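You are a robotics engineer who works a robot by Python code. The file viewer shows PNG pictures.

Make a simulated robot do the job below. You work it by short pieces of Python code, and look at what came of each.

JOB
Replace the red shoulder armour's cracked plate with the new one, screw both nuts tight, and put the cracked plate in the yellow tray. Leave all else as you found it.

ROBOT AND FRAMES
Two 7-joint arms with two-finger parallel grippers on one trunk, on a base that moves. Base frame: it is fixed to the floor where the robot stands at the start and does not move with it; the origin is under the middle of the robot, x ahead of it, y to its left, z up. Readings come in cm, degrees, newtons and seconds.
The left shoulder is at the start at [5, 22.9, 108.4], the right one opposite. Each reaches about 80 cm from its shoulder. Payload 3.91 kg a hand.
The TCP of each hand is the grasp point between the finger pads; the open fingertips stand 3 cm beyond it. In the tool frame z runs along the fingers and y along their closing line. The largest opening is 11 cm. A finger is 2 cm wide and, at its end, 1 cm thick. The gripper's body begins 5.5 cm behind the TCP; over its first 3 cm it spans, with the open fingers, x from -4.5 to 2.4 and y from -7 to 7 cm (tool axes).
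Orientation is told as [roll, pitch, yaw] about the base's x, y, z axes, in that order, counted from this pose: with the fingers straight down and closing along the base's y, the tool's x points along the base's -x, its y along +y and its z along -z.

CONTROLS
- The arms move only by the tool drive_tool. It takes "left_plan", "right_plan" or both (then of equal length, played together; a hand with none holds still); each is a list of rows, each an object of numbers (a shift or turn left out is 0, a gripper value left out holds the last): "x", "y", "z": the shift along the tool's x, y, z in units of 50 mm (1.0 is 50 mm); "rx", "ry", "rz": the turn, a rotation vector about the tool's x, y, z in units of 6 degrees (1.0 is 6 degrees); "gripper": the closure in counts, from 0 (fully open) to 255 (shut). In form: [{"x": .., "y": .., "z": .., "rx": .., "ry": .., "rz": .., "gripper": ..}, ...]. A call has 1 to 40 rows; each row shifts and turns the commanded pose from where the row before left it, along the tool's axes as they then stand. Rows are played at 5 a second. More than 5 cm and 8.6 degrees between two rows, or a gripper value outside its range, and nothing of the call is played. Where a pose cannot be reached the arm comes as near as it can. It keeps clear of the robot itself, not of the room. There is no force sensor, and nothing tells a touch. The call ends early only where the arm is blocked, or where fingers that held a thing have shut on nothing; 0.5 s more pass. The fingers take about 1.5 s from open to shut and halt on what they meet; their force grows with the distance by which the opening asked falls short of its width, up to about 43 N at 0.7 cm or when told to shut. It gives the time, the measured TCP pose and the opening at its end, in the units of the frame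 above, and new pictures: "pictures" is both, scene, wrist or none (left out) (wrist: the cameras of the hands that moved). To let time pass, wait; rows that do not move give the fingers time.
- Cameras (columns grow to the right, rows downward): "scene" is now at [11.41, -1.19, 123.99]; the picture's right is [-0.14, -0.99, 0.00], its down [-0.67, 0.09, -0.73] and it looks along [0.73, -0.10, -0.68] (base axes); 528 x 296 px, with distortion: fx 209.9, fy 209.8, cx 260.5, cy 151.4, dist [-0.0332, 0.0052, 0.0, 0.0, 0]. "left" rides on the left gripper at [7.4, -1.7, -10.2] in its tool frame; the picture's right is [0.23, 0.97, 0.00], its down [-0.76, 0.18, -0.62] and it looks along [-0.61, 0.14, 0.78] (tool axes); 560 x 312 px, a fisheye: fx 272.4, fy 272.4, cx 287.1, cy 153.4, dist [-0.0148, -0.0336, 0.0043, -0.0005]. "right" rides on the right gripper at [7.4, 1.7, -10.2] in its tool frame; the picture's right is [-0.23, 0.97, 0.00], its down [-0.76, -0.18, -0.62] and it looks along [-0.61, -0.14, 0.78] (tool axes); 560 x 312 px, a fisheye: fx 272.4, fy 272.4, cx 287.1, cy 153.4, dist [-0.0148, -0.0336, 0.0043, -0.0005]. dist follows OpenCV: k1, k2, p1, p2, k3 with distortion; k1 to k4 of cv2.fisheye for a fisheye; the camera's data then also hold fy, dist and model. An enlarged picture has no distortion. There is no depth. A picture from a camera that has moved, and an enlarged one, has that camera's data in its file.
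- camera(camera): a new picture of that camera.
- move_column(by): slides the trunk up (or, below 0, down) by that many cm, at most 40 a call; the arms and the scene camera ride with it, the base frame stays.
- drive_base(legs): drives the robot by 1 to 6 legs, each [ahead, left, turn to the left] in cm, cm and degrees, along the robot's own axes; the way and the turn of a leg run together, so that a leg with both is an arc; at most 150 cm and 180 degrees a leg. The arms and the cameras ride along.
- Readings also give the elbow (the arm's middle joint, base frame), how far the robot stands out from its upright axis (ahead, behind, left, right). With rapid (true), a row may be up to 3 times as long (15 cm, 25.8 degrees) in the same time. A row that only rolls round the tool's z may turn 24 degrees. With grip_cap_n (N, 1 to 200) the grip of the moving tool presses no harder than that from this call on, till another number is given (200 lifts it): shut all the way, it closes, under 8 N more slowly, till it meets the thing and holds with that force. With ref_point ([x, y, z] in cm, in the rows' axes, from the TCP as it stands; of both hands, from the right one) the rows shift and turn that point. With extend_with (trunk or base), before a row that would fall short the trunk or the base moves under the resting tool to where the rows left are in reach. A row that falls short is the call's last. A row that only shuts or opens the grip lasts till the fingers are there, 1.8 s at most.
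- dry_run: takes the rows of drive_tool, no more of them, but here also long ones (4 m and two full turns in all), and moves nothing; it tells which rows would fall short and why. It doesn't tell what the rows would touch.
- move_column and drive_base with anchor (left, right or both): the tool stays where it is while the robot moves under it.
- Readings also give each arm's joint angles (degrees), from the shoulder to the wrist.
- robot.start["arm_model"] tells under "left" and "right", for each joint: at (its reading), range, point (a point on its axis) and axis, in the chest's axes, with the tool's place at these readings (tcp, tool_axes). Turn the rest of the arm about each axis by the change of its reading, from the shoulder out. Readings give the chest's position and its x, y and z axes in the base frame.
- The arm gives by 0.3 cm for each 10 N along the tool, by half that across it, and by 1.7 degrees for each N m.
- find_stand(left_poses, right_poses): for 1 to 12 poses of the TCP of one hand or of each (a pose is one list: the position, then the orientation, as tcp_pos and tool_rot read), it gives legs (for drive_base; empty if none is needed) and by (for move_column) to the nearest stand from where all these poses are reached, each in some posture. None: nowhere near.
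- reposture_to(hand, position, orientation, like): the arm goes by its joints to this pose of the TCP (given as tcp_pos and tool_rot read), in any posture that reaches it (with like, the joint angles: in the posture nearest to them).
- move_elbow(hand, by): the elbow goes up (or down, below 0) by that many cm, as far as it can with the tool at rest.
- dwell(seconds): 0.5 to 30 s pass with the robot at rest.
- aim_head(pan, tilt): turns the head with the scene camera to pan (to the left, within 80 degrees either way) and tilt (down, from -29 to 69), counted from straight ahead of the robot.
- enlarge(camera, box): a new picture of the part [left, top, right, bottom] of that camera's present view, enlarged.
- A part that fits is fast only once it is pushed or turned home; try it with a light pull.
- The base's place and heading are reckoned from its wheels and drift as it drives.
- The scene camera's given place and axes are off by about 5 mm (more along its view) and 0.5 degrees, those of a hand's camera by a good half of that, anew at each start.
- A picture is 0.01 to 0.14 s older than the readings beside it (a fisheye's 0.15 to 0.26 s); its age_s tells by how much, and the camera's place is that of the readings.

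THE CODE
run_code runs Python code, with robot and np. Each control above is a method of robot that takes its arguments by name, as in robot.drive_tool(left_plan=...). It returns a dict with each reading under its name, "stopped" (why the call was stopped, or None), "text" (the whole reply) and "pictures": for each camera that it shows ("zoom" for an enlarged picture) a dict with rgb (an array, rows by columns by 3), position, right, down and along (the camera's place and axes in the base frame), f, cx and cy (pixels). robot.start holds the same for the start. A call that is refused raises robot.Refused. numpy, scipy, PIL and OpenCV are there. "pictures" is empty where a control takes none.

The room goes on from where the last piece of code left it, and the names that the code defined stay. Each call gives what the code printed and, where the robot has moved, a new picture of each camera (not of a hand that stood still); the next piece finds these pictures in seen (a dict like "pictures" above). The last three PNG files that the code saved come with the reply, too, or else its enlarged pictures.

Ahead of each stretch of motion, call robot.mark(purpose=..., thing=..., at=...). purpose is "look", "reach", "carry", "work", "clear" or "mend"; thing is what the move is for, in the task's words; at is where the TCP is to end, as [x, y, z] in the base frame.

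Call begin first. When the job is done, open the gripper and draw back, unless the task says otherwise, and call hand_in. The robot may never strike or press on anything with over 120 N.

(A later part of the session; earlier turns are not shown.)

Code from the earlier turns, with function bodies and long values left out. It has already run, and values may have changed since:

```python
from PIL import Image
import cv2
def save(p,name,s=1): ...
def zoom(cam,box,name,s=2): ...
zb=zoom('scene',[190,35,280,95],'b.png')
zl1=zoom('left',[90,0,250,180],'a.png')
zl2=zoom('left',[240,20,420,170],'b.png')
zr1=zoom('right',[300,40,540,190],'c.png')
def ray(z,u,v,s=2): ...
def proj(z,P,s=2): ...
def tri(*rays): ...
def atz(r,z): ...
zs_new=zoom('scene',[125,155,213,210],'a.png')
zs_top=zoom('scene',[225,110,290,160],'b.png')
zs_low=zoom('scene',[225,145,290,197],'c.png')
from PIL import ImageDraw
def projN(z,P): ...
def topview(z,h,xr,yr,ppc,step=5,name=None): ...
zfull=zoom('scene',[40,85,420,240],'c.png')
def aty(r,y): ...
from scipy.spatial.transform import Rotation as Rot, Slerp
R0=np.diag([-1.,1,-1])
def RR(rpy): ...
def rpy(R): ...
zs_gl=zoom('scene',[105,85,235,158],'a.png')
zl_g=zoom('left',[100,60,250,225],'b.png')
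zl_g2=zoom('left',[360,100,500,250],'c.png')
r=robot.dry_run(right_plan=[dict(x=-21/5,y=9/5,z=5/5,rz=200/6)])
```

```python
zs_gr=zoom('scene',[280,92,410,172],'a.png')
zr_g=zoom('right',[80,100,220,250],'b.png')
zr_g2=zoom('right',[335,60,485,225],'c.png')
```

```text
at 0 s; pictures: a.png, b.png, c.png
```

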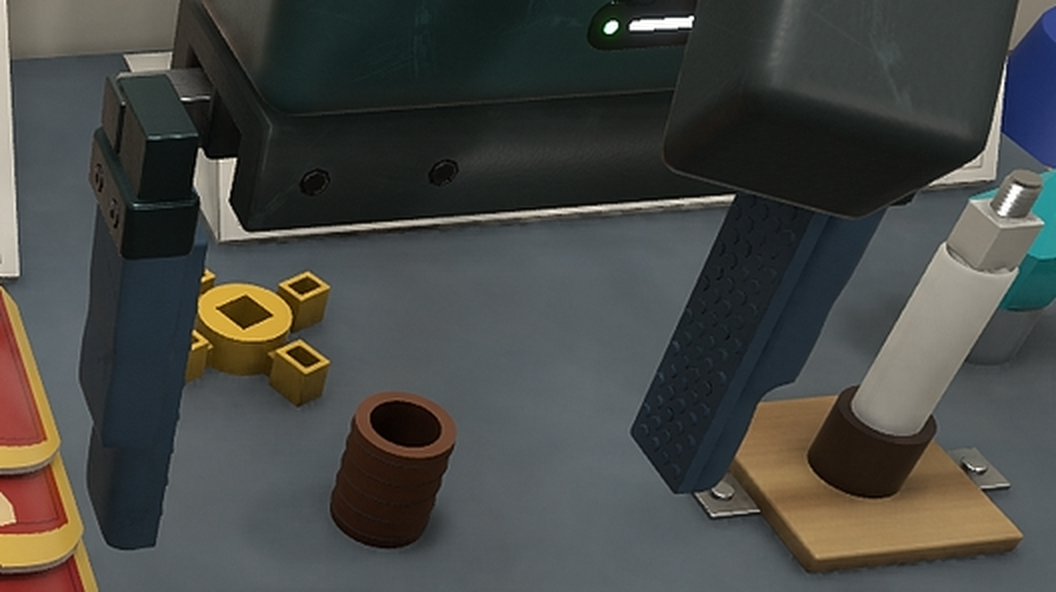

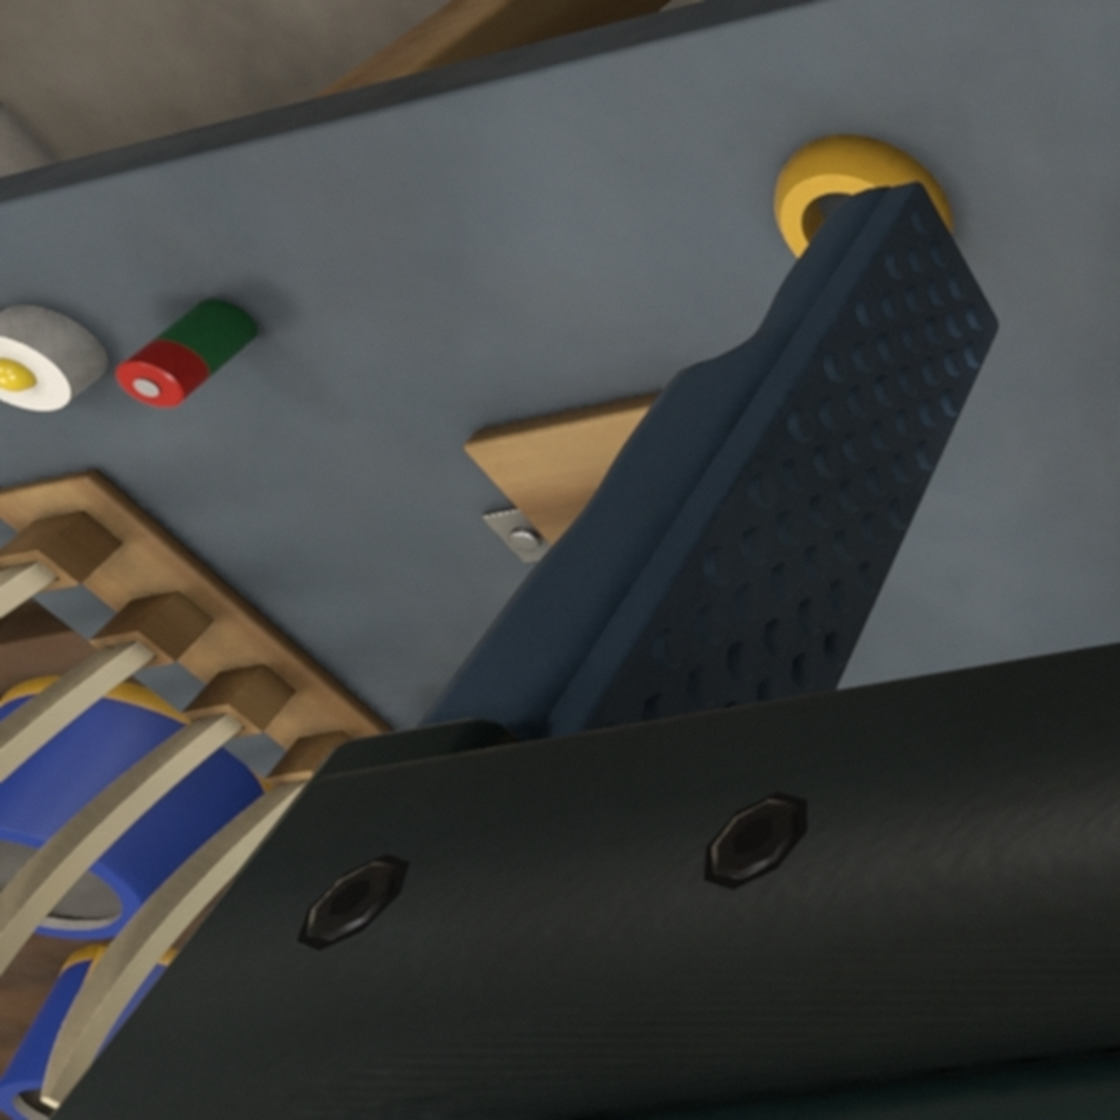

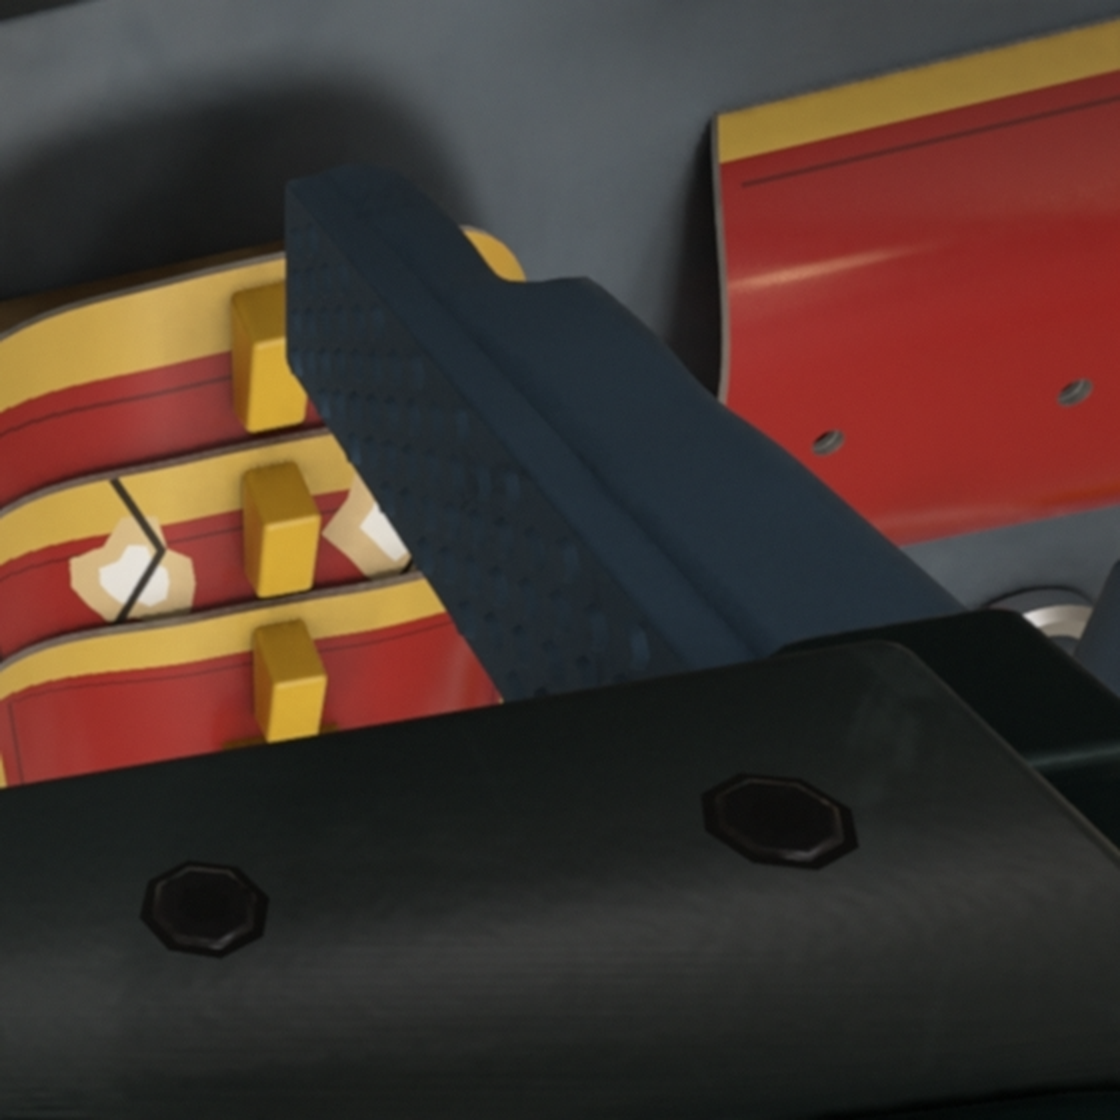

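```python
from scipy.optimize import least_squares
def camR(z):
    M=np.stack([z['right'],z['down'],z['along']],1); U,_,Vt=np.linalg.svd(M); return U@Vt
def mount(h):
    sg=1 if h=='right' else -1
    a=np.radians(13.1); t=np.radians(38.55)
    right=np.array([-sg*np.sin(a),np.cos(a),0]); hor=np.array([-np.cos(a),-sg*np.sin(a),0])
    along=hor*np.sin(t)+np.array([0,0,np.cos(t)]); down=np.cross(along,right)
    return np.array([7.37,sg*1.715,-10.2]),np.stack([right,down,along],1)
MT={h:mount(h) for h in('left','right')}
ST={}   # station -> hand -> (p,R)
def station(name,r,pics={}):
    ST[name]={}
    for h in('left','right'):
        p=np.array(r[h+'_tcp_pos'],float);R=RR(r[h+'_tool_rot'])
        if h in pics:
            Rc=camR(pics[h])@MT[h][1].T; pc=pics[h]['position']-Rc@MT[h][0]
            p=(p+pc)/2; R=Rot.from_matrix([R,Rc]).mean().as_matrix()
        ST[name][h]=(p,R,r[h+'_finger_gap'])
station('s0',robot.start,robot.start['pictures'])
OBS=[]
def ob(z,cam,st,s=2,sig=2.0,**pts):
    for k,(u,v) in pts.items():
        x=((u+0.5)/s-0.5-z['cx'])/z['f']; y=((v+0.5)/s-0.5-z['cy'])/z['f']
        OBS.append(dict(cam=cam,st=st,pt=k,xy=np.array([x,y]),sig=sig/s/z['f'],pos=np.array(z['position'],float),R=camR(z)))
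# tool points: L_/R_ + s1..s4 (y from + to -), fpn fpf fmn fmf (finger +y/-y, near(+x)/far(-x))
ob(zs_gl,'scene','s0',L_s1=(202,181),L_s2=(330,173),L_s3=(634,154),L_s4=(755,146),L_fpn=(359,540),L_fpf=(381,483),L_fmn=(890,493))
ob(zl_g,'left','s0',sig=3,L_s4=(324,844),L_s3=(885,926),L_fmn=(768,181),L_fmf=(769,365),crLb=(619,49),crLk=(598,146),crRk=(289,102),w1=(512,170),w2=(563,181))
ob(zl_g2,'left','s0',sig=3,L_s2=(310,817),L_s1=(681,870),L_fpn=(160,194),L_fpf=(85,330))
ob(zs_gr,'scene','s0',R_s1=(315,181),R_s2=(443,172),R_fmn=(674,494),R_fmf=(630,433),R_fpn=(156,546))
ob(zr_g,'right','s0',sig=3,R_s4=(354,902),R_s3=(756,840),R_fmn=(920,182),R_fmf=(999,324))
ob(zr_g2,'right','s0',sig=3,R_s2=(204,908),R_s1=(780,821),R_fpn=(286,184),R_fpf=(287,360),crRb=(114,480),crRk=(162,550),h2=(828,442),h1=(1074,392),nc1=(718,114),nr1=(721,163),w1=(323,535),nl1=(743,184))
ob(zs_new,'scene','s0',h2=(848,158),h1=(607,186),nc1=(940,508),nr1=(948,455),nr2=(338,532),nl1=(931,427))
ob(zl2,'left','s0',h2=(231,684),h1=(466,728),nc1=(225,277),nr1=(202,323),nr2=(782,451),nl1=(210,354))
ob(zr1,'right','s0',nr2=(741,444))
ob(zs_low,'scene','s0',crLb=(403,301),crRb=(710,270),crLk=(415,233),crRk=(650,195),w1=(479,199),w2=(438,202),crLk2=(366,179))
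ob(zl1,'left','s0',crRb=(411,443))
CAL={c:np.zeros(6) for c in('scene','left','right')}
TP=np.array([2.3,4.9,2.7,-6.5,0.95,0.0,3.0]); WP={}
def toolpt(n,tp,gap):
    if n[0]=='s': return np.array([tp[0],[tp[1],tp[2],-tp[2],-tp[1]][int(n[1])-1],tp[3]])
    return np.array([tp[4]*(1 if n[2]=='n' else -1),(gap/2+tp[5])*(1 if n[1]=='p' else -1),tp[6]])
def rv(v): return Rot.from_rotvec(np.radians(v)).as_matrix()
def BA(verbose=True,extra=None):
    global TP
    names=sorted({o['pt'] for o in OBS if o['pt'][:2] not in('L_','R_')})
    names=[n for n in names if len({(o['cam'],tuple(np.round(o['pos']/2))) for o in OBS if o['pt']==n})>1]
    obs=[o for o in OBS if o['pt'] in names or o['pt'][:2] in('L_','R_')]
    for n in names:
        if n not in WP:
            rs=[(o['pos'],(lambda d:d/np.linalg.norm(d))(o['R']@np.r_[o['xy'],1])) for o in obs if o['pt']==n]; WP[n]=tri(*rs)[0]
    keys=sorted({(o['st'],o['cam']) for o in obs}|{(o['st'],'left' if o['pt'][0]=='L' else 'right') for o in obs if o['pt'][:2] in('L_','R_')})
    x0=np.r_[CAL['scene'],CAL['left'],CAL['right'],TP,np.concatenate([WP[n] for n in names]),np.zeros(6*len(keys))]
    def unpack(x):
        cal={'scene':x[:6],'left':x[6:12],'right':x[12:18]};tp=x[18:25]
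        W={n:x[25+3*i:28+3*i] for i,n in enumerate(names)};k0=25+3*len(names)
        D={k:x[k0+6*i:k0+6*i+6] for i,k in enumerate(keys)}
        return cal,tp,W,D
    def res(x):
        cal,tp,W,D=unpack(x);out=[]
        RC={c:rv(cal[c][3:]) for c in cal}; RD={k:rv(D[k][3:]) for k in D}
        def hp(st,h): return ST[st][h][0]+D[(st,h)][:3],RD[(st,h)]@ST[st][h][1]
        for o in obs:
            c=o['cam']
            if c=='scene': p=o['pos']+D[(o['st'],c)][:3];R=RD[(o['st'],c)]@o['R']
            else: a,B=hp(o['st'],c);p=a+B@MT[c][0];R=B@MT[c][1]
            p=p+R@cal[c][:3];R=R@RC[c]
            if o['pt'] in W: P=W[o['pt']]
            else:
                h='left' if o['pt'][0]=='L' else 'right';a,B=hp(o['st'],h);P=a+B@toolpt(o['pt'][2:],tp,ST[o['st']][h][2])
            q=R.T@(P-p);out.append((q[:2]/q[2]-o['xy'])/o['sig'])
        out.append(cal['scene']/np.array([.4,.4,.7,.4,.4,.4]))
        for c in('left','right'): out.append(cal[c]/np.array([.25,.25,.4,.25,.25,.25]))
        out.append((tp[4:]-[0.97,0,3.0])/np.array([.1,.05,.04]))
        for k in keys: out.append(D[k]/np.array([.04,.04,.04,.06,.06,.06]))
        if extra: out.append(extra(W))
        return np.concatenate(out)
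    sol=least_squares(res,x0,loss='soft_l1',f_scale=2)
    cal,tp,W,D=unpack(sol.x);CAL.update(cal);TP=tp;WP.update(W)
    global DD; DD=D
    cov=np.linalg.inv(sol.jac.T@sol.jac);sd=np.sqrt(np.diag(cov));r=res(sol.x)
    if verbose:
        for c in cal: print(c,cal[c].round(2))
        print('tp',tp.round(2),'rms',np.sqrt(np.mean(r[:2*len(obs)]**2)).round(2))
        for i,n in enumerate(names): print(n,W[n].round(2),sd[25+3*i:28+3*i].round(2))
        for i,o in enumerate(obs):
            if np.abs(r[2*i:2*i+2]).max()>2: print('  big',o['cam'],o['st'],o['pt'],r[2*i:2*i+2].round(1))
        for k in keys: print(k,D[k].round(2))
def fix(z,cam,st=None):
    p=np.array(z['position'],float);R=camR(z)
    if st is not None:
        d=DD.get((st,cam),np.zeros(6))
        if cam=='scene': p=p+d[:3];R=rv(d[3:])@R
        else: a=ST[st][cam][0]+d[:3];B=rv(d[3:])@ST[st][cam][1];p=a+B@MT[cam][0];R=B@MT[cam][1]
    p=p+R@CAL[cam][:3];R=R@rv(CAL[cam][3:])
    w=dict(z);w.update(position=p,right=R[:,0],down=R[:,1],along=R[:,2]);return w
BA()
```

```text
scene [-0.66  0.08 -0.25  0.12  0.43 -0.19]
left [-0.29  0.19  0.3  -0.2   0.13  0.02]
right [0.18 0.3  0.58 0.13 0.   0.29]
tp [ 2.3   4.57  2.5  -6.36  0.95  0.06  3.  ] rms 0.24
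crLb [43.18 -2.14 88.56] [0.1  0.05 0.14]
crLk [44.88 -2.54 88.68] [0.11 0.06 0.15]
crRb [43.26 -8.37 88.46] [0.09 0.05 0.12]
crRk [45.26 -7.48 88.72] [0.1  0.05 0.13]
h1 [48.94 15.32 84.42] [0.14 0.1  0.18]
h2 [49.05  9.77 84.45] [0.13 0.07 0.18]
nc1 [41.68  7.96 80.37] [0.1  0.06 0.17]
nl1 [42.86  7.95 81.88] [0.1  0.06 0.16]
nr1 [42.44  7.66 81.32] [0.1  0.06 0.17]
nr2 [42.14 20.85 81.43] [0.11 0.12 0.18]
w1 [45.59 -3.95 88.78] [0.1  0.05 0.13]
w2 [45.56 -3.1  88.83] [0.12 0.06 0.15]
('s0', 'left') [ 0.02 -0.01  0.01 -0.   -0.    0.02]
('s0', 'right') [-0.02  0.01 -0.01  0.01  0.01  0.01]
('s0', 'scene') [-0.    0.01 -0.   -0.01 -0.   -0.  ]
at 0 s; pictures: none, as the robot has not moved
```

```python
A=fix(zs_top,'scene','s0');Bz=fix(zs_low,'scene','s0');L=fix(zl_g,'left','s0');L1=fix(zl1,'left','s0');Rg=fix(zr_g2,'right','s0');N=fix(zs_new,'scene','s0');L2=fix(zl2,'left','s0');R1=fix(zr1,'right','s0')
print('mid tab top front R',tri(ray(Bz,574,193),ray(L,338,72),ray(Rg,263,524)))
print('mid tab top front L',tri(ray(Bz,517,197),ray(L,410,89),ray(Rg,319,515)))
print('mid tab top back L',tri(ray(Bz,504,137),ray(L,447,218),ray(Rg,312,590)))
print('mid tab top back R',tri(ray(Bz,557,134),ray(L,379,200),ray(Rg,259,599)))
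print('mid tab bot front L',tri(ray(Bz,521,268),ray(L,460,34),ray(Rg,298,461)))
print('top tab top front R',tri(ray(A,549,453),ray(L,361,323),ray(Rg,274,684)))
print('top tab top front L',tri(ray(A,493,457),ray(Rg,327,676)))
print('top tab bot front L',tri(ray(A,497,530),ray(L,470,278),ray(Rg,303,619)))
print('top tab bot front R',tri(ray(A,550,526),ray(L,404,264),ray(Rg,252,628)))
for h in (89.2,89.4,89.6):
  print(h)
  for nm,u,v,dh in [('bar bot L',438,421,0),('bar bot R',565,412,0),('bar top L',434,381,1.1),('bar top R',565,372,1.1),('bar top back L',393,118,1.1),('nut1 bot front',494,348,1.1),('nut1 rim front',492,297,2.55),('nut1 rim L',426,265,2.55),('nut1 rim R',550,258,2.55),('nut2 rim L',402,117,2.55),('nut2 rim R',516,111,2.55)]:
    print('  ',nm,atz(ray(A,u,v),h+dh))
print('new tab front near',tri(ray(N,155,203),ray(R1,864,584)),atz(ray(N,155,203),86.1),atz(ray(N,165,167),86.1),atz(ray(N,165,250),84.45))
```

```text
mid tab top front R (array([43.83, -5.68, 90.4 ]), array([0.06, 0.04, 0.04]))
mid tab top front L (array([43.79, -4.56, 90.51]), array([0.06, 0.02, 0.04]))
mid tab top back L (array([46.12, -4.55, 89.98]), array([0.02, 0.02, 0.03]))
mid tab top back R (array([46.13, -5.66, 89.9 ]), array([0.02, 0.06, 0.07]))
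mid tab bot front L (array([43.44, -4.53, 88.86]), array([0.02, 0.04, 0.02]))
top tab top front R (array([47.79, -5.68, 91.04]), array([0.05, 0.03, 0.02]))
top tab top front L (array([47.74, -4.56, 91.15]), array([0.03, 0.03]))
top tab bot front L (array([47.44, -4.58, 89.44]), array([0.01, 0.01, 0.02]))
top tab bot front R (array([47.48, -5.69, 89.37]), array([0.02, 0.01, 0.02]))
89.2
   bar bot L [51.24 -3.77 89.2 ]
   bar bot R [51.17 -6.51 89.2 ]
   bar top L [51.27 -3.72 90.3 ]
   bar top R [51.2 -6.5 90.3]
   bar top back L [61.15 -3.76 90.3 ]
   nut1 bot front [52.19 -5.11 90.3 ]
   nut1 rim front [52.12 -5.07 91.75]
   nut1 rim L [53.4  -3.81 91.75]
   nut1 rim R [53.29 -6.47 91.75]
   nut2 rim L [59.02 -3.83 91.75]
   nut2 rim R [58.92 -6.46 91.75]
89.4
   bar bot L [51.01 -3.75 89.4 ]
   bar bot R [50.94 -6.47 89.4 ]
   bar top L [51.03 -3.7  90.5 ]
   bar top R [50.96 -6.47 90.5 ]
   bar top back L [60.85 -3.74 90.5 ]
   nut1 bot front [51.95 -5.08 90.5 ]
   nut1 rim front [51.87 -5.04 91.95]
   nut1 rim L [53.14 -3.79 91.95]
   nut1 rim R [53.03 -6.43 91.95]
   nut2 rim L [58.72 -3.81 91.95]
   nut2 rim R [58.62 -6.42 91.95]
89.6
   bar bot L [50.78 -3.73 89.6 ]
   bar bot R [50.71 -6.44 89.6 ]
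   bar top L [50.8  -3.68 90.7 ]
   bar top R [50.72 -6.43 90.7 ]
   bar top back L [60.56 -3.72 90.7 ]
   nut1 bot front [51.71 -5.05 90.7 ]
   nut1 rim front [51.61 -5.02 92.15]
   nut1 rim L [52.88 -3.77 92.15]
   nut1 rim R [52.77 -6.39 92.15]
   nut2 rim L [58.43 -3.78 92.15]
   nut2 rim R [58.33 -6.38 92.15]
new tab front near (array([48.09, 24.54, 86.14]), array([0.06, 0.06])) [48.2  24.61 86.1 ] [49.31 24.71 86.1 ] [48.28 25.04 84.45]
at 0 s; pictures: none, as the robot has not moved
```

```python
CMD={'left':dict(p=np.array([40.6,8.98,102.98]),a=np.array([0.,0,0]),g=11.0),'right':dict(p=np.array([32.26,-14.19,104.9]),a=np.array([0.,0,0]),g=11.0)}
def cnt(g): return float(np.clip(255*(1-g/11.0),0,255))
def ease(n,k=True):
    t=np.arange(1,n+1)/n
    return (0.5*t+0.5*(3*t**2-2*t**3)) if k and n>2 else t
def seg(c,p=None,a=None,g=None,n=None,via=None,k=True,v=3.0,w=7.5):
    """list of poses from c to the goal; via = bezier control points"""
    p=c['p'] if p is None else np.array(p,float)
    a=c['a'] if a is None else (np.array([0,0,a],float) if np.isscalar(a) else np.array(a,float))
    g=c['g'] if g is None else g
    pts=[c['p']]+[np.array(x,float) for x in (via or [])]+[p]
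    Ln=sum(np.linalg.norm(pts[i+1]-pts[i]) for i in range(len(pts)-1))
    if n is None: n=int(max(1,np.ceil(1.25*Ln/v),np.ceil(1.25*np.linalg.norm(a-c['a'])/w)))
    out=[]
    for t in ease(n,k):
        q=pts
        while len(q)>1: q=[q[i]*(1-t)+q[i+1]*t for i in range(len(q)-1)]
        out.append(dict(p=q[0],a=c['a']+(a-c['a'])*t,g=c['g']+(g-c['g'])*t))
    return out
def path(h,*specs,c=None):
    c=c or CMD[h];out=[]
    for s in specs: out+=seg(c,**s);c=out[-1]
    return out
def rows(h,poses):
    c=CMD[h];out=[]
    for q in poses:
        Ra,Rb=RR(c['a']),RR(q['a']);d=Ra.T@(q['p']-c['p'])/5;w=np.degrees(Rot.from_matrix(Ra.T@Rb).as_rotvec())/6
        row={k:float(x) for k,x in zip(('x','y','z','rx','ry','rz'),np.r_[d,w]) if abs(x)>1e-7}
        row['gripper']=cnt(q['g']);out.append(row);c=q
    return out
LOG=[]
def err(h,r):
    c=CMD[h];return np.array(r[h+'_tcp_pos'])-c['p'],np.degrees(Rot.from_matrix(RR(r[h+'_tool_rot'])@RR(c['a']).T).as_rotvec())
def go(left=None,right=None,**kw):
    global last
    P={h:list(x) for h,x in(('left',left),('right',right)) if x}
    n=max(len(x) for x in P.values())
    for h in P: P[h]+= [P[h][-1]]*(n-len(P[h]))
    r=robot.drive_tool(**{h+'_plan':rows(h,P[h]) for h in P},**kw);last=r
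    for h in P:
        CMD[h]=P[h][-1];e,w=err(h,r)
        print(f"t={r['time_s']} {h} at",r[h+'_tcp_pos'],r[h+'_tool_rot'],'gap',r[h+'_finger_gap'],'| err',e.round(2),w.round(1),'| j',r[h+'_joint angles'],'chest',r['chest position'][2])
    LOG.append(r)
    if r['stopped']: print('STOPPED',r['stopped']);print(r['text']);raise RuntimeError('stopped')
    return r
N1=np.array([53.1,-5.11]);N2=np.array([58.67,-5.11])
pr=path('right',dict(p=[*N1,98.0],a=-180,g=4.0,n=14,via=[[48,-10,104]]))
pl=path('left',dict(p=[49,18.5,103],g=3.0,n=8))
test=path('right',dict(p=[*N1,98.0],a=-180,n=6),dict(p=[*N1,93.75],a=-280,n=4),dict(a=30,n=14))
print(robot.dry_run(right_plan=rows('right',test),left_plan=rows('left',path('left',dict(p=[49,18.5,103],n=2),dict(n=22))))['text'])
robot.mark(purpose='reach',thing='near nut',at=[*N1,93.75])
try: r=go(left=pl,right=pr,pictures='both')
except robot.Refused as e:
    print(e); r=go(left=pl,right=path('right',dict(p=[*N1,98.0],a=-180,g=4.0,n=27,via=[[48,-10,104]])),pictures='both')
station('s1',r,r['pictures']);print(r['text'])
```

```text
every row is in reach
row 2 steps farther than a row can; nothing moved
t=5.8 left at [49.09, 18.55, 102.99] [-0.3, -0.2, -0.2] gap 2.99 | err [ 0.09  0.05 -0.01] [-0.3 -0.2 -0.2] | j [104.1, 38.4, -85.5, 89.2, -78.9, 102.9, -127.5] chest 108.33
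t=5.8 right at [53.15, -5.19, 97.98] [0.1, -0.2, -179.9] gap 3.99 | err [ 0.05 -0.08 -0.02] [-0.1  0.2  0.1] | j [107.0, 14.1, -101.2, 70.6, -72.1, 89.3, 54.7] chest 108.33
time_s: 5.8
left_tcp_pos: [49.09, 18.55, 102.99]
left_tool_rot: [-0.3, -0.2, -0.2]
left_finger_gap: 2.99
left_joint angles: [104.1, 38.4, -85.5, 89.2, -78.9, 102.9, -127.5]
left_elbow: [29.59, 40.46, 114.84]
right_tcp_pos: [53.15, -5.19, 97.98]
right_tool_rot: [0.1, -0.2, -179.9]
right_finger_gap: 3.99
right_joint angles: [107.0, 14.1, -101.2, 70.6, -72.1, 89.3, 54.7]
right_elbow: [34.38, -28.82, 116.9]
left joints allow a turn about the tool's z of: [40.0, -320.0]
right joints allow a turn about the tool's z of: [120.0, -220.0]
trunk travel left (down, up): [-30.4, 19.9]
robot x, y, heading: [0.08, -0.15, -0.1]
stands out: [63.2, 29.5, 47.0, 35.4]
chest position: [0.03, 0.0, 108.33]
chest axes: [[1.0, 0.0, -0.0001], [0.0, 1.0, 0.0], [0.0001, 0.0, 1.0]]
head pan, tilt: [-8.0, 42.8]
at 6 s; pictures: scene, right, left
```

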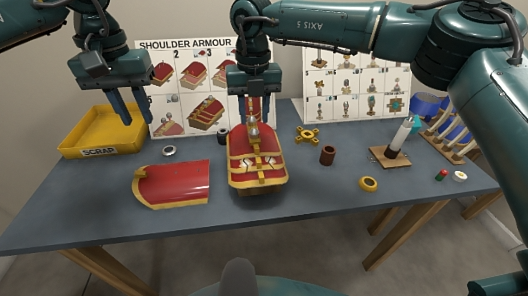

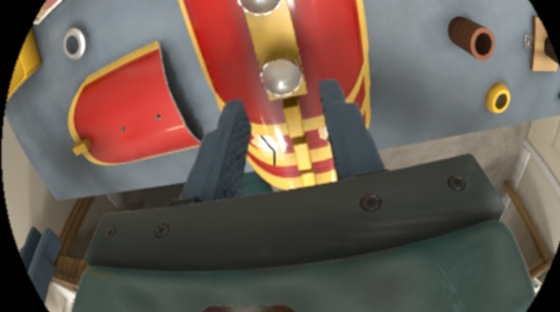

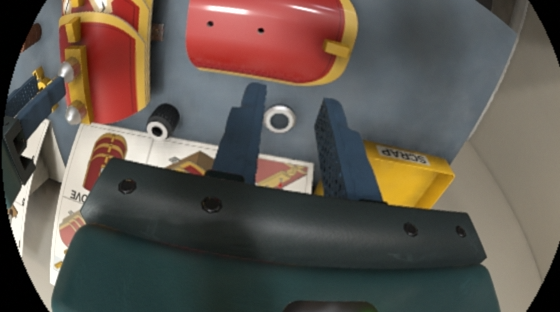

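```python
z1r=zoom('right',[205,20,365,180],'a.png')
z1l=zoom('left',[45,10,150,130],'b.png')
z1c=zoom('scene',[132,35,250,95],'c.png')
```

```text
at 6 s; pictures: a.png, b.png, c.png
```

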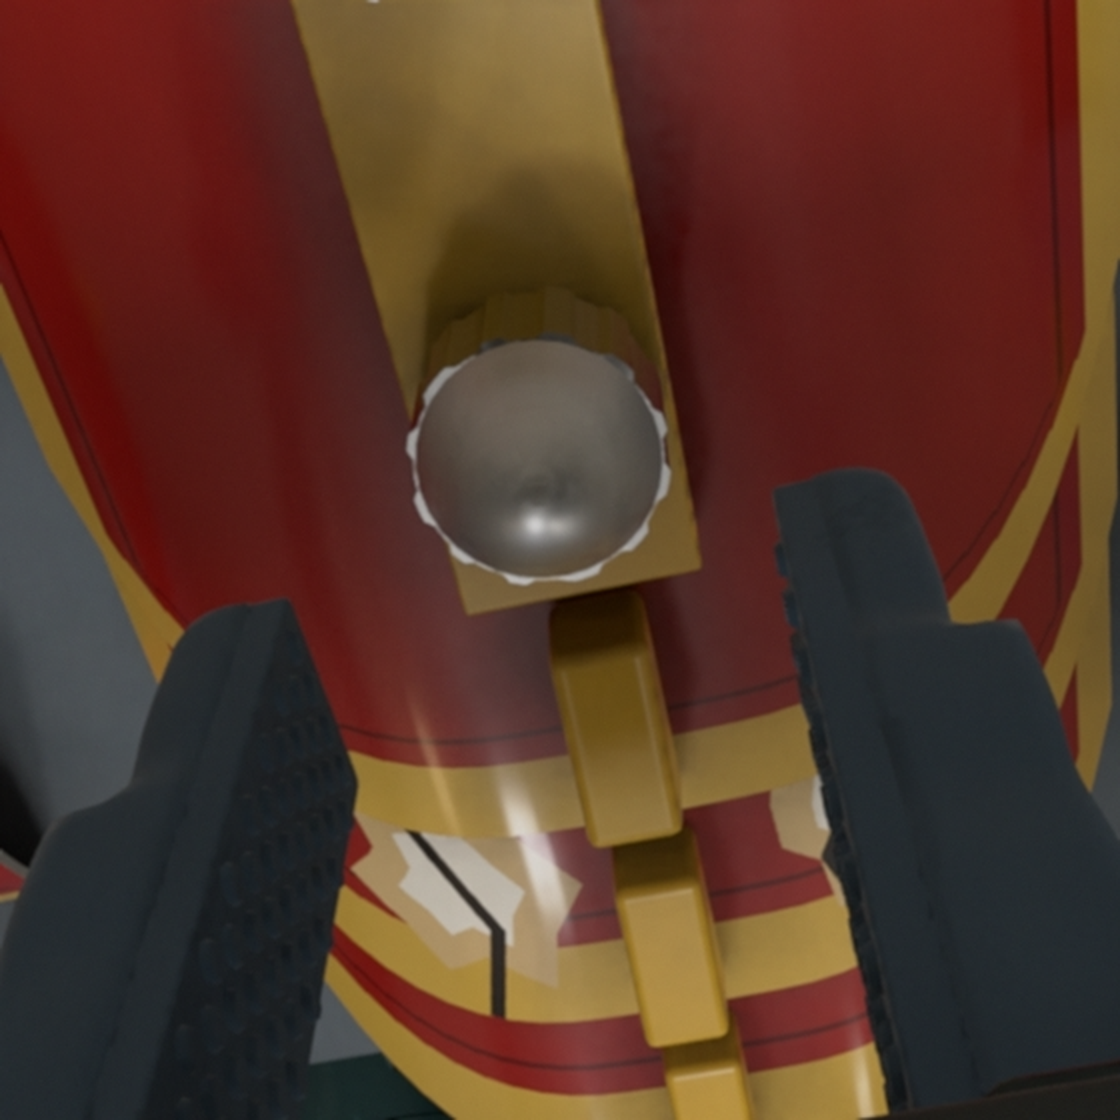

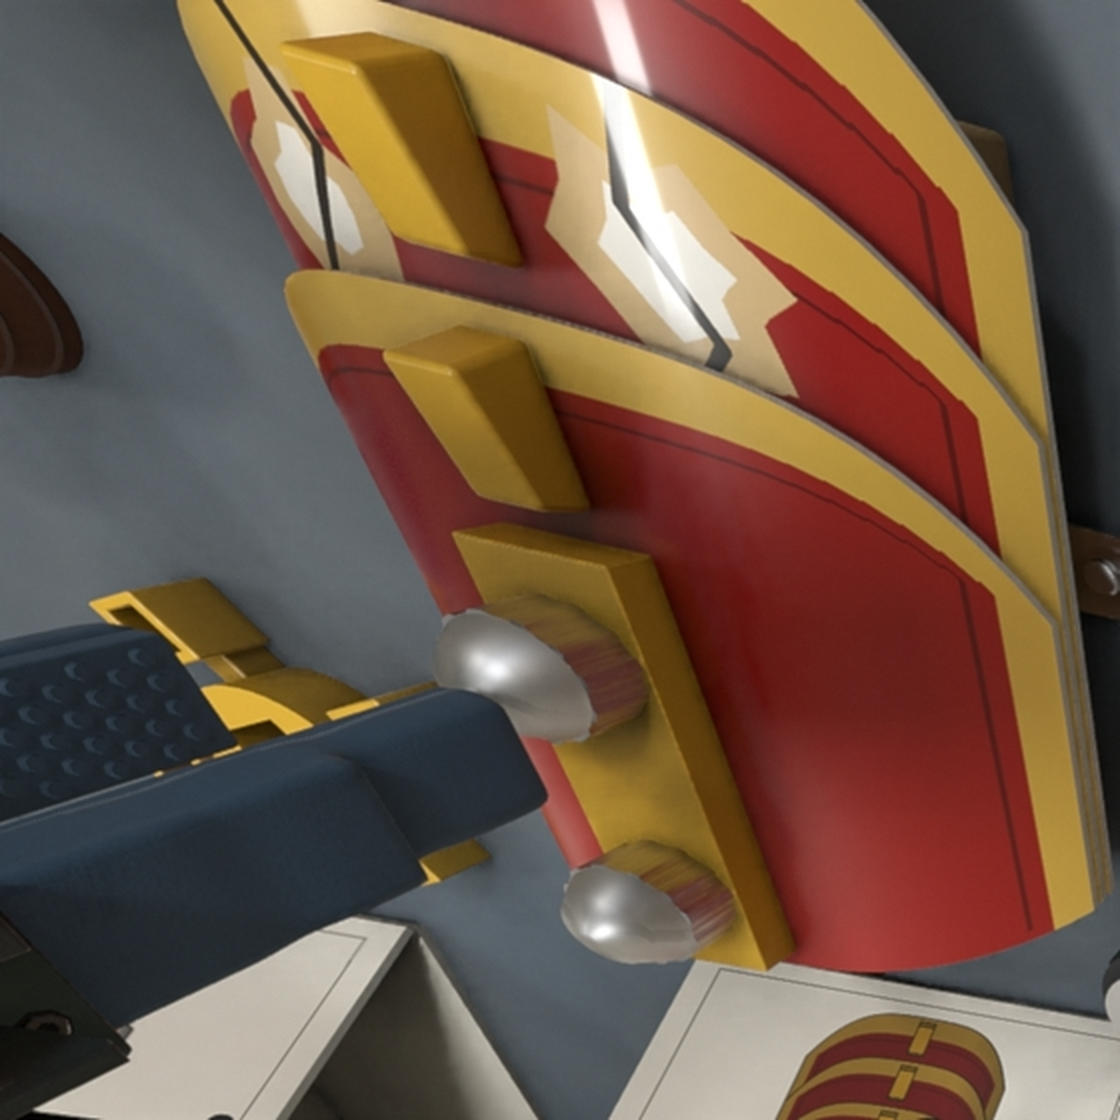

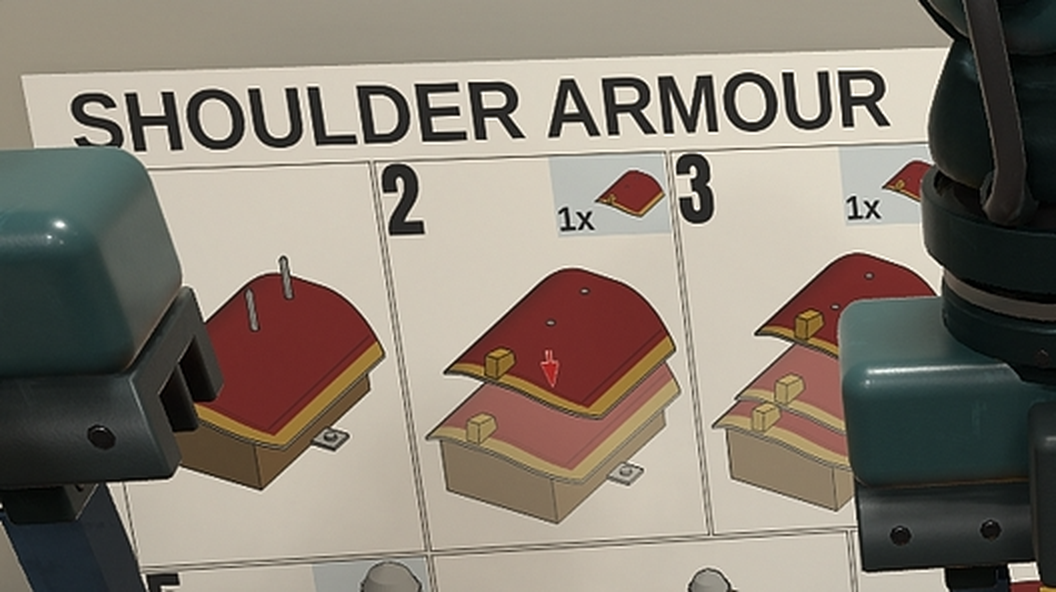

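```python
z1ln=zoom('left',[180,0,365,100],'a.png')
z1rn=zoom('right',[60,35,210,175],'b.png')
z1s=zoom('scene',[215,100,300,150],'c.png')
```

```text
at 6 s; pictures: a.png, b.png, c.png
```

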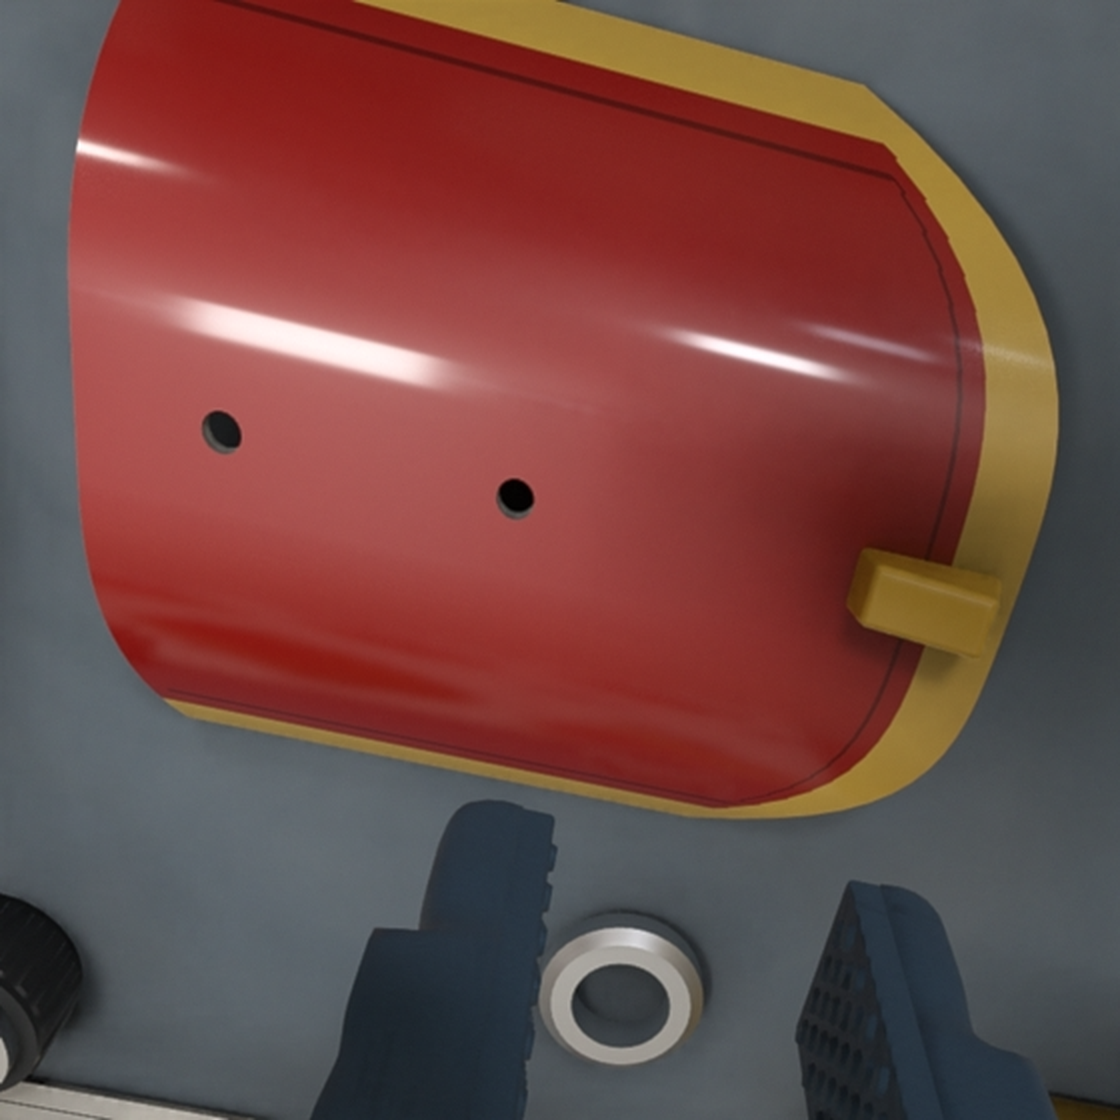

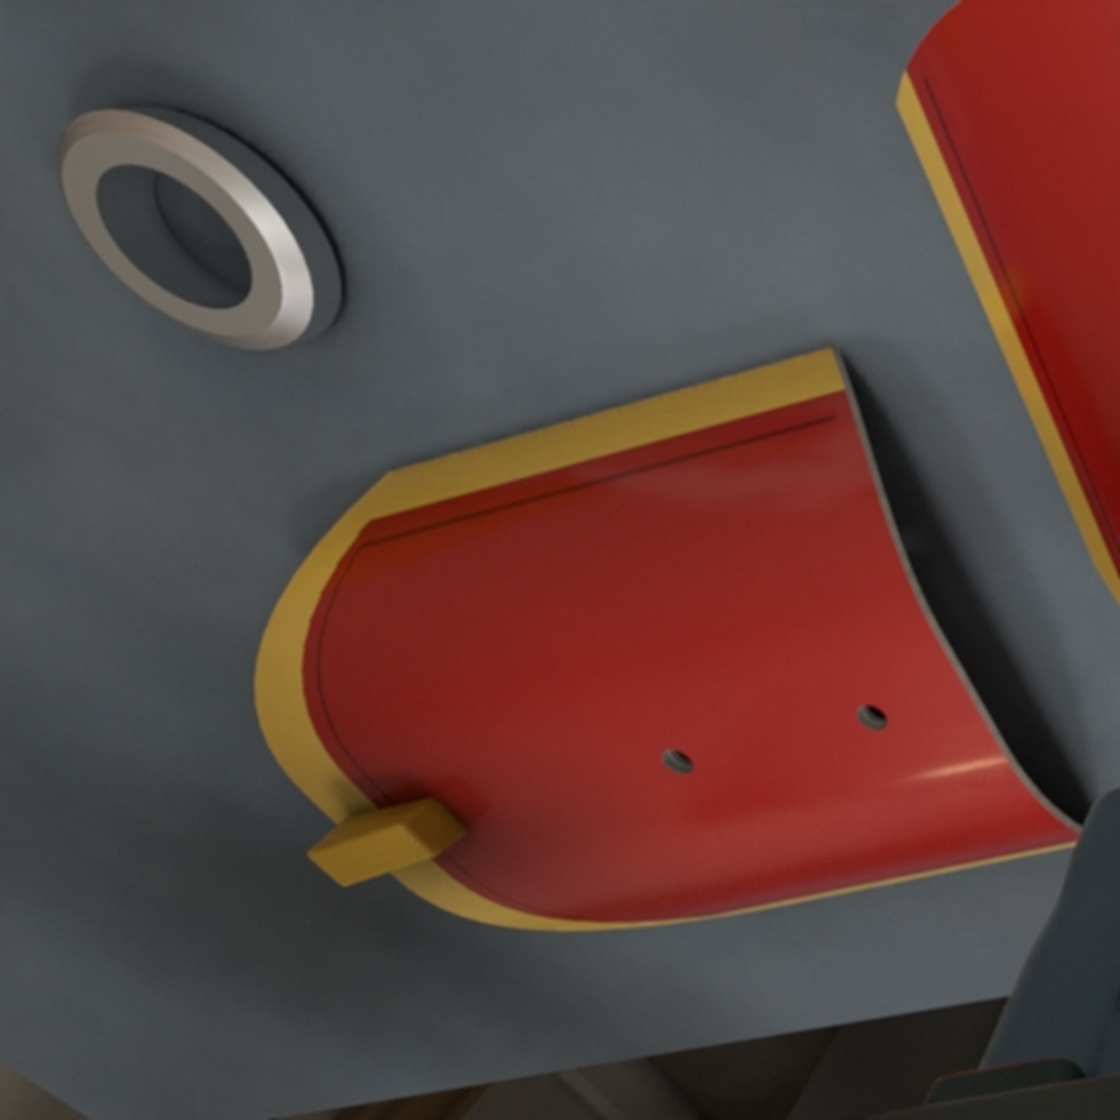

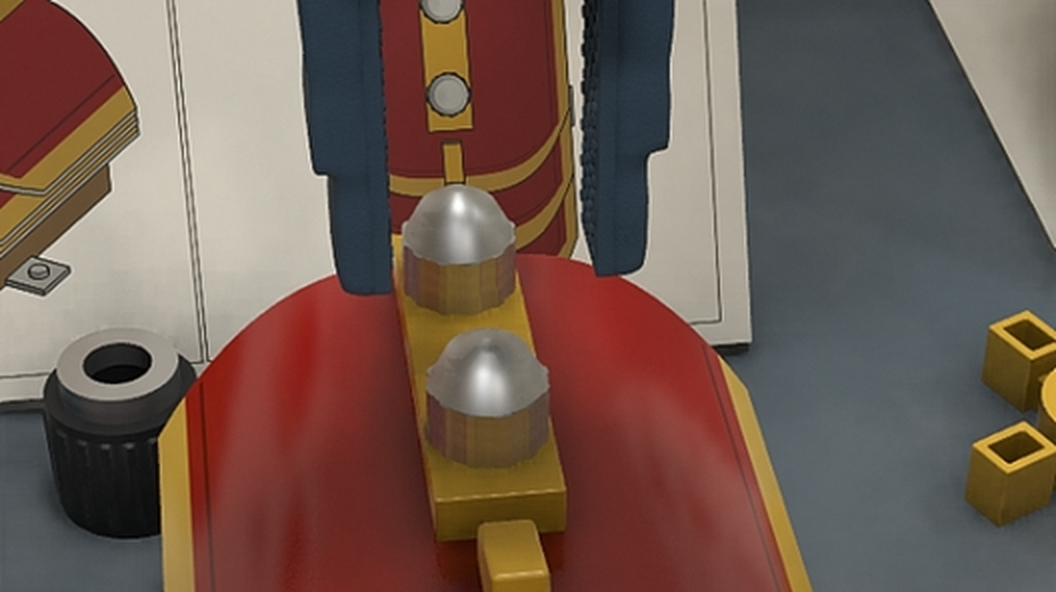

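```python
ob(z1r,'right','s1',sig=2.5,R_fpn=(775,490),R_fmn=(288,598),R_fmf=(358,783),crLk=(498,930),crLb=(498,1017),w1=(582,885),w2=(524,894),barFL=(467,615),barFR=(701,568),n1=(538,459),w3=(351,866))
ob(z1l,'left','s1',sig=2.5,R_fpf=(160,633),R_fpn=(238,748),crLk=(620,203),crRk=(317,145),w1=(545,229),w2=(598,240),crLk2=(725,354),barFL=(612,568),barFR=(453,532),barBL=(766,970),barFLb=(652,555),barBLb=(795,949),w3=(799,298),tc1=(1093,912),tr1=(1053,929))
ob(z1ln,'left','s1',sig=2.5,h2=(222,432),h1=(515,499),nr2=(884,143),L_fpn=(850,881),L_fpf=(796,1038),L_fmn=(552,814),ring=(620,1006),nc2=(866,85),nr3=(161,697))
ob(z1rn,'right','s1',sig=2.5,h2=(872,717),h1=(678,761),ring=(174,236),nr3=(845,390),tc1=(896,103),tr1=(906,71))
ob(z1s,'scene','s1',R_fpf=(597,277),R_fmf=(393,292),barFL=(435,499),barFR=(566,490),barBL=(393,236),barFLb=(438,540),tc1=(160,436),tr1=(186,396))
ob(zs_top,'scene','s0',barFL=(434,381),barFR=(565,372),n1=(488,261))
ob(zs_low,'scene','s0',w3=(313,243))
ob(zl2,'left','s0',ring=(475,1059),nc2=(762,396))
ob(zs_gl,'scene','s0',ring=(524,522))
print(z1s['position'],z1s['along'])
BA()
def overlay(z,curves,name,s=2,crop=None,k=1):
    im=Image.fromarray(np.asarray(z['rgb']).astype('uint8'));im=im.resize((im.width*s*k,im.height*s*k),Image.LANCZOS);d=ImageDraw.Draw(im)
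    for c in curves:
        pts=[tuple(proj(z,P,s*k)) for P in c]
        if len(pts)==1: x,y=pts[0];d.line([x-4,y,x+4,y],fill=(0,255,0));d.line([x,y-4,x,y+4],fill=(0,255,0))
        else: d.line(pts,fill=(0,255,0))
    if crop: im=im.crop([c*k for c in crop])
    if name: im.save(name)
    return im
def circ(x,y,z,r): t=np.linspace(0,2*np.pi,40);return np.stack([x+r*np.cos(t),y+r*np.sin(t),0*t+z],1)
n1=WP['n1'];sp=np.linalg.norm(WP['h1']-WP['h2']);zb_=WP['barFL'][2];print(sp)
cv=[circ(n1[0],n1[1],n1[2],1.32),circ(n1[0],n1[1],zb_,1.32),circ(n1[0]+sp,n1[1],n1[2],1.32),circ(n1[0]+sp,n1[1],zb_,1.32)]
overlay(fix(z1l,'left','s1'),cv,'a.png',crop=(400,500,850,1000),k=2);overlay(fix(z1s,'scene','s1'),cv,'b.png',crop=(350,150,650,560),k=2);overlay(fix(z1r,'right','s1'),cv,'c.png',crop=(350,230,750,650),k=2)
```

```text
[ 11.42  -1.19 124.  ] [ 0.7266 -0.1016 -0.6795]
scene [-0.67  0.15 -0.34  0.14  0.46 -0.13]
left [-0.29  0.13  0.26 -0.45  0.18  0.  ]
right [ 0.16  0.24  0.53 -0.11  0.1   0.18]
tp [ 2.34  4.58  2.51 -6.37  0.97  0.08  3.  ] rms 0.52
barBL [61.1  -3.81 90.31] [0.12 0.07 0.11]
barFL [51.17 -3.73 90.32] [0.05 0.04 0.07]
barFLb [51.18 -3.79 89.14] [0.07 0.06 0.09]
barFR [51.13 -6.52 90.32] [0.05 0.04 0.07]
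crLb [43.33 -2.11 88.35] [0.05 0.04 0.08]
crLk [45.06 -2.54 88.45] [0.05 0.04 0.07]
crLk2 [47.14 -1.7  88.09] [0.06 0.05 0.09]
crRb [43.4  -8.4  88.26] [0.07 0.05 0.1 ]
crRk [45.42 -7.5  88.51] [0.05 0.04 0.08]
h1 [49.24 15.51 84.1 ] [0.06 0.05 0.1 ]
h2 [49.33  9.89 84.13] [0.06 0.04 0.09]
n1 [53.37 -5.15 91.72] [0.05 0.04 0.08]
nc1 [41.85  8.05 80.07] [0.07 0.05 0.13]
nc2 [41.59 20.61 79.88] [0.06 0.07 0.2 ]
nl1 [43.03  8.04 81.6 ] [0.07 0.05 0.13]
nr1 [42.62  7.75 81.03] [0.07 0.05 0.13]
nr2 [42.33 21.06 81.13] [0.05 0.06 0.11]
nr3 [56.11  7.92 81.11] [0.07 0.06 0.12]
ring [62.11 20.31 81.04] [0.09 0.07 0.12]
tc1 [60.68  2.29 85.14] [0.06 0.05 0.1 ]
tr1 [60.99  1.52 86.09] [0.06 0.05 0.09]
w1 [45.74 -3.94 88.6 ] [0.05 0.04 0.07]
w2 [45.74 -3.09 88.59] [0.05 0.04 0.07]
w3 [46.   -0.44 87.44] [0.05 0.04 0.08]
  big left s1 L_fpf [-0.  -2.8]
('s0', 'left') [ 0.05  0.03 -0.02  0.02  0.01  0.01]
('s0', 'right') [-0.01 -0.03 -0.06 -0.04  0.02 -0.07]
('s0', 'scene') [ 0.    0.01  0.   -0.   -0.01  0.01]
('s1', 'left') [ 0.04  0.03  0.02  0.02 -0.03  0.01]
('s1', 'right') [-0.1  -0.03  0.07 -0.    0.04  0.31]
('s1', 'scene') [-0.   -0.01 -0.   -0.01  0.01 -0.02]
5.621073426110708
at 6 s; pictures: a.png, b.png, c.png
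```

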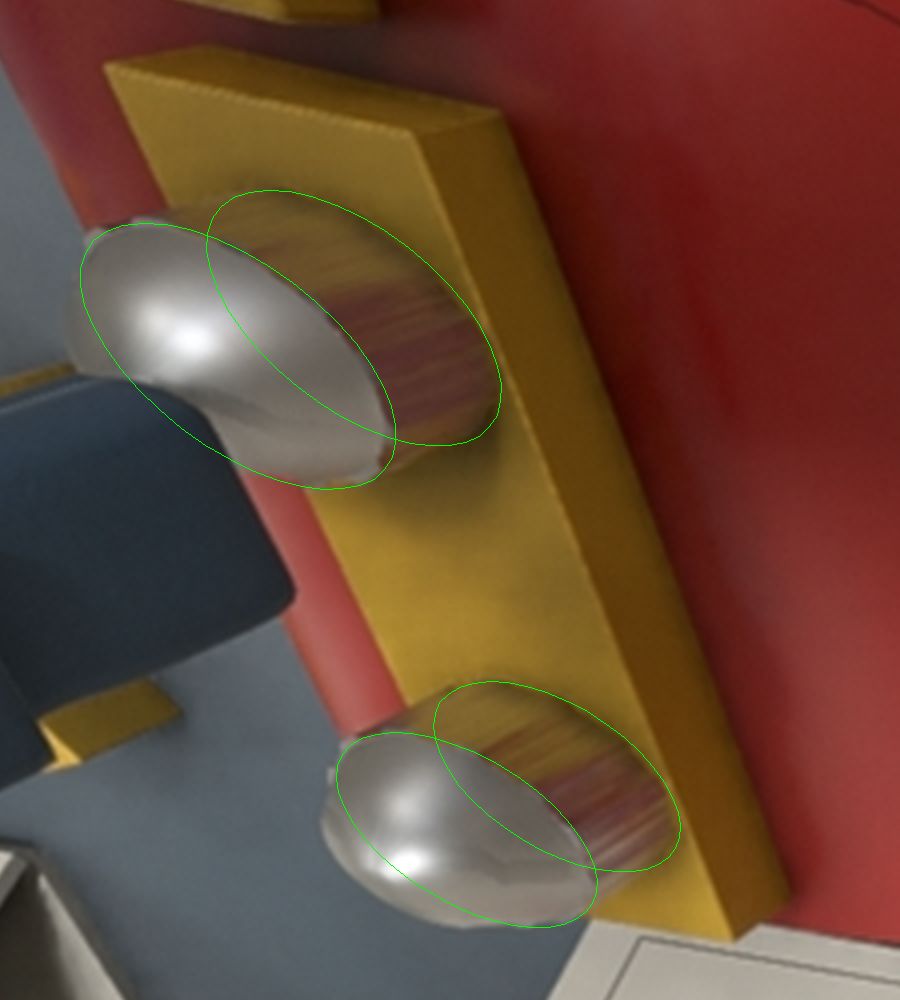

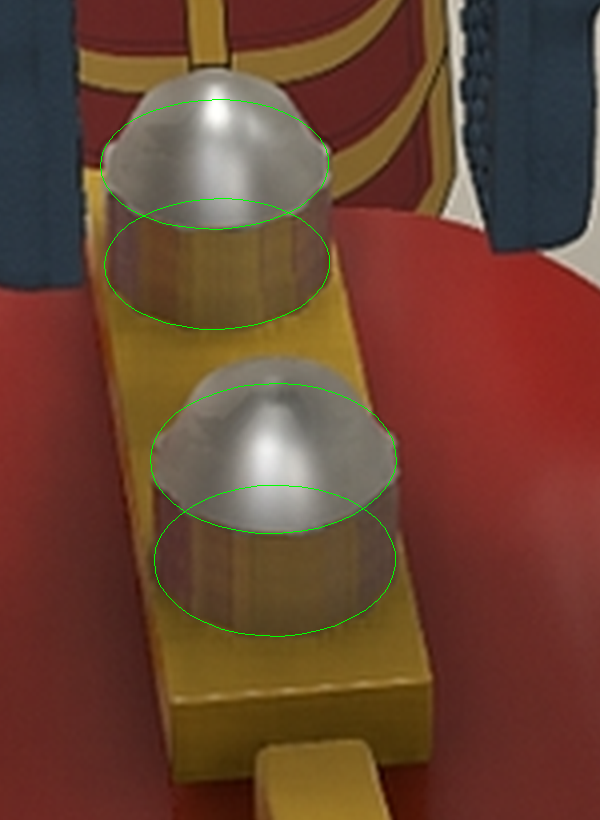

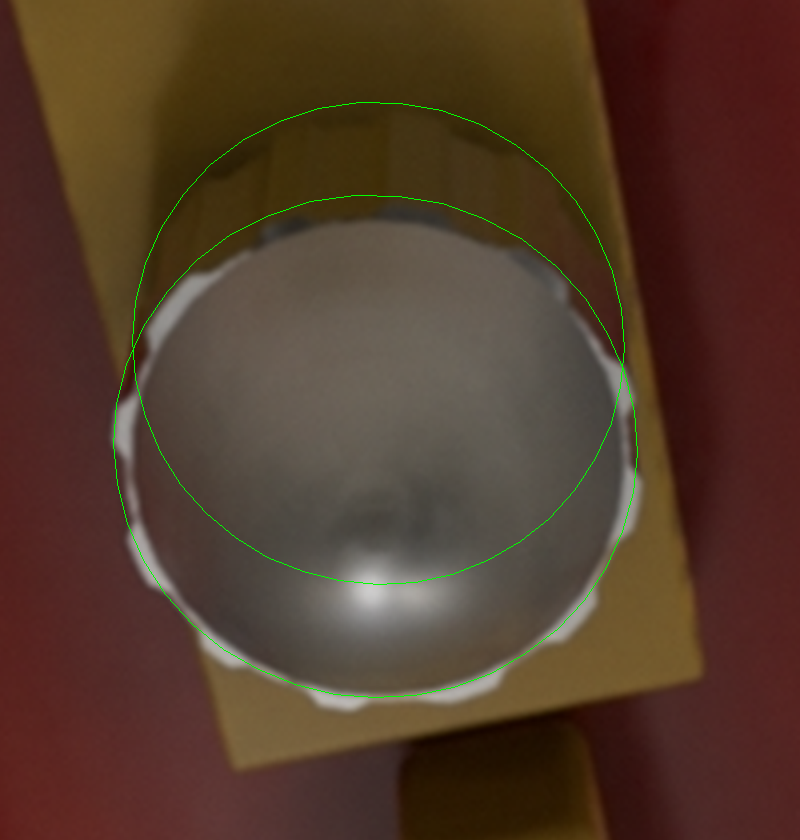

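```python
print(ST['s1']['right'][0]+DD[('s1','right')][:3])
N1=np.array([53.35,-5.08]);N2=N1+[5.6,0]
robot.mark(purpose='reach',thing='near nut',at=[*N1,93.55])
r=go(right=path('right',dict(p=[*N1,93.55],a=-285,g=3.6,n=14,k=False,via=[[*N1,96]])),pictures='wrist')
station('s2',r,r['pictures'])
z2r=zoom('right',[205,20,365,180],'a.png')
z2l=zoom('left',[45,10,150,130],'b.png')
z2s=zoom('scene',[215,100,300,150],'c.png')
```

```text
[53.0682259  -5.25075062 98.05434195]
t=9.0 right at [53.28, -5.13, 93.59] [-0.1, 0.2, 74.6] gap 3.72 | err [-0.07 -0.05  0.04] [-0.2 -0.  -0.4] | j [108.5, 12.6, -112.3, 72.1, -67.1, 79.4, 159.2] chest 108.33
at 9 s; pictures: scene, right, a.png, b.png, c.png
```

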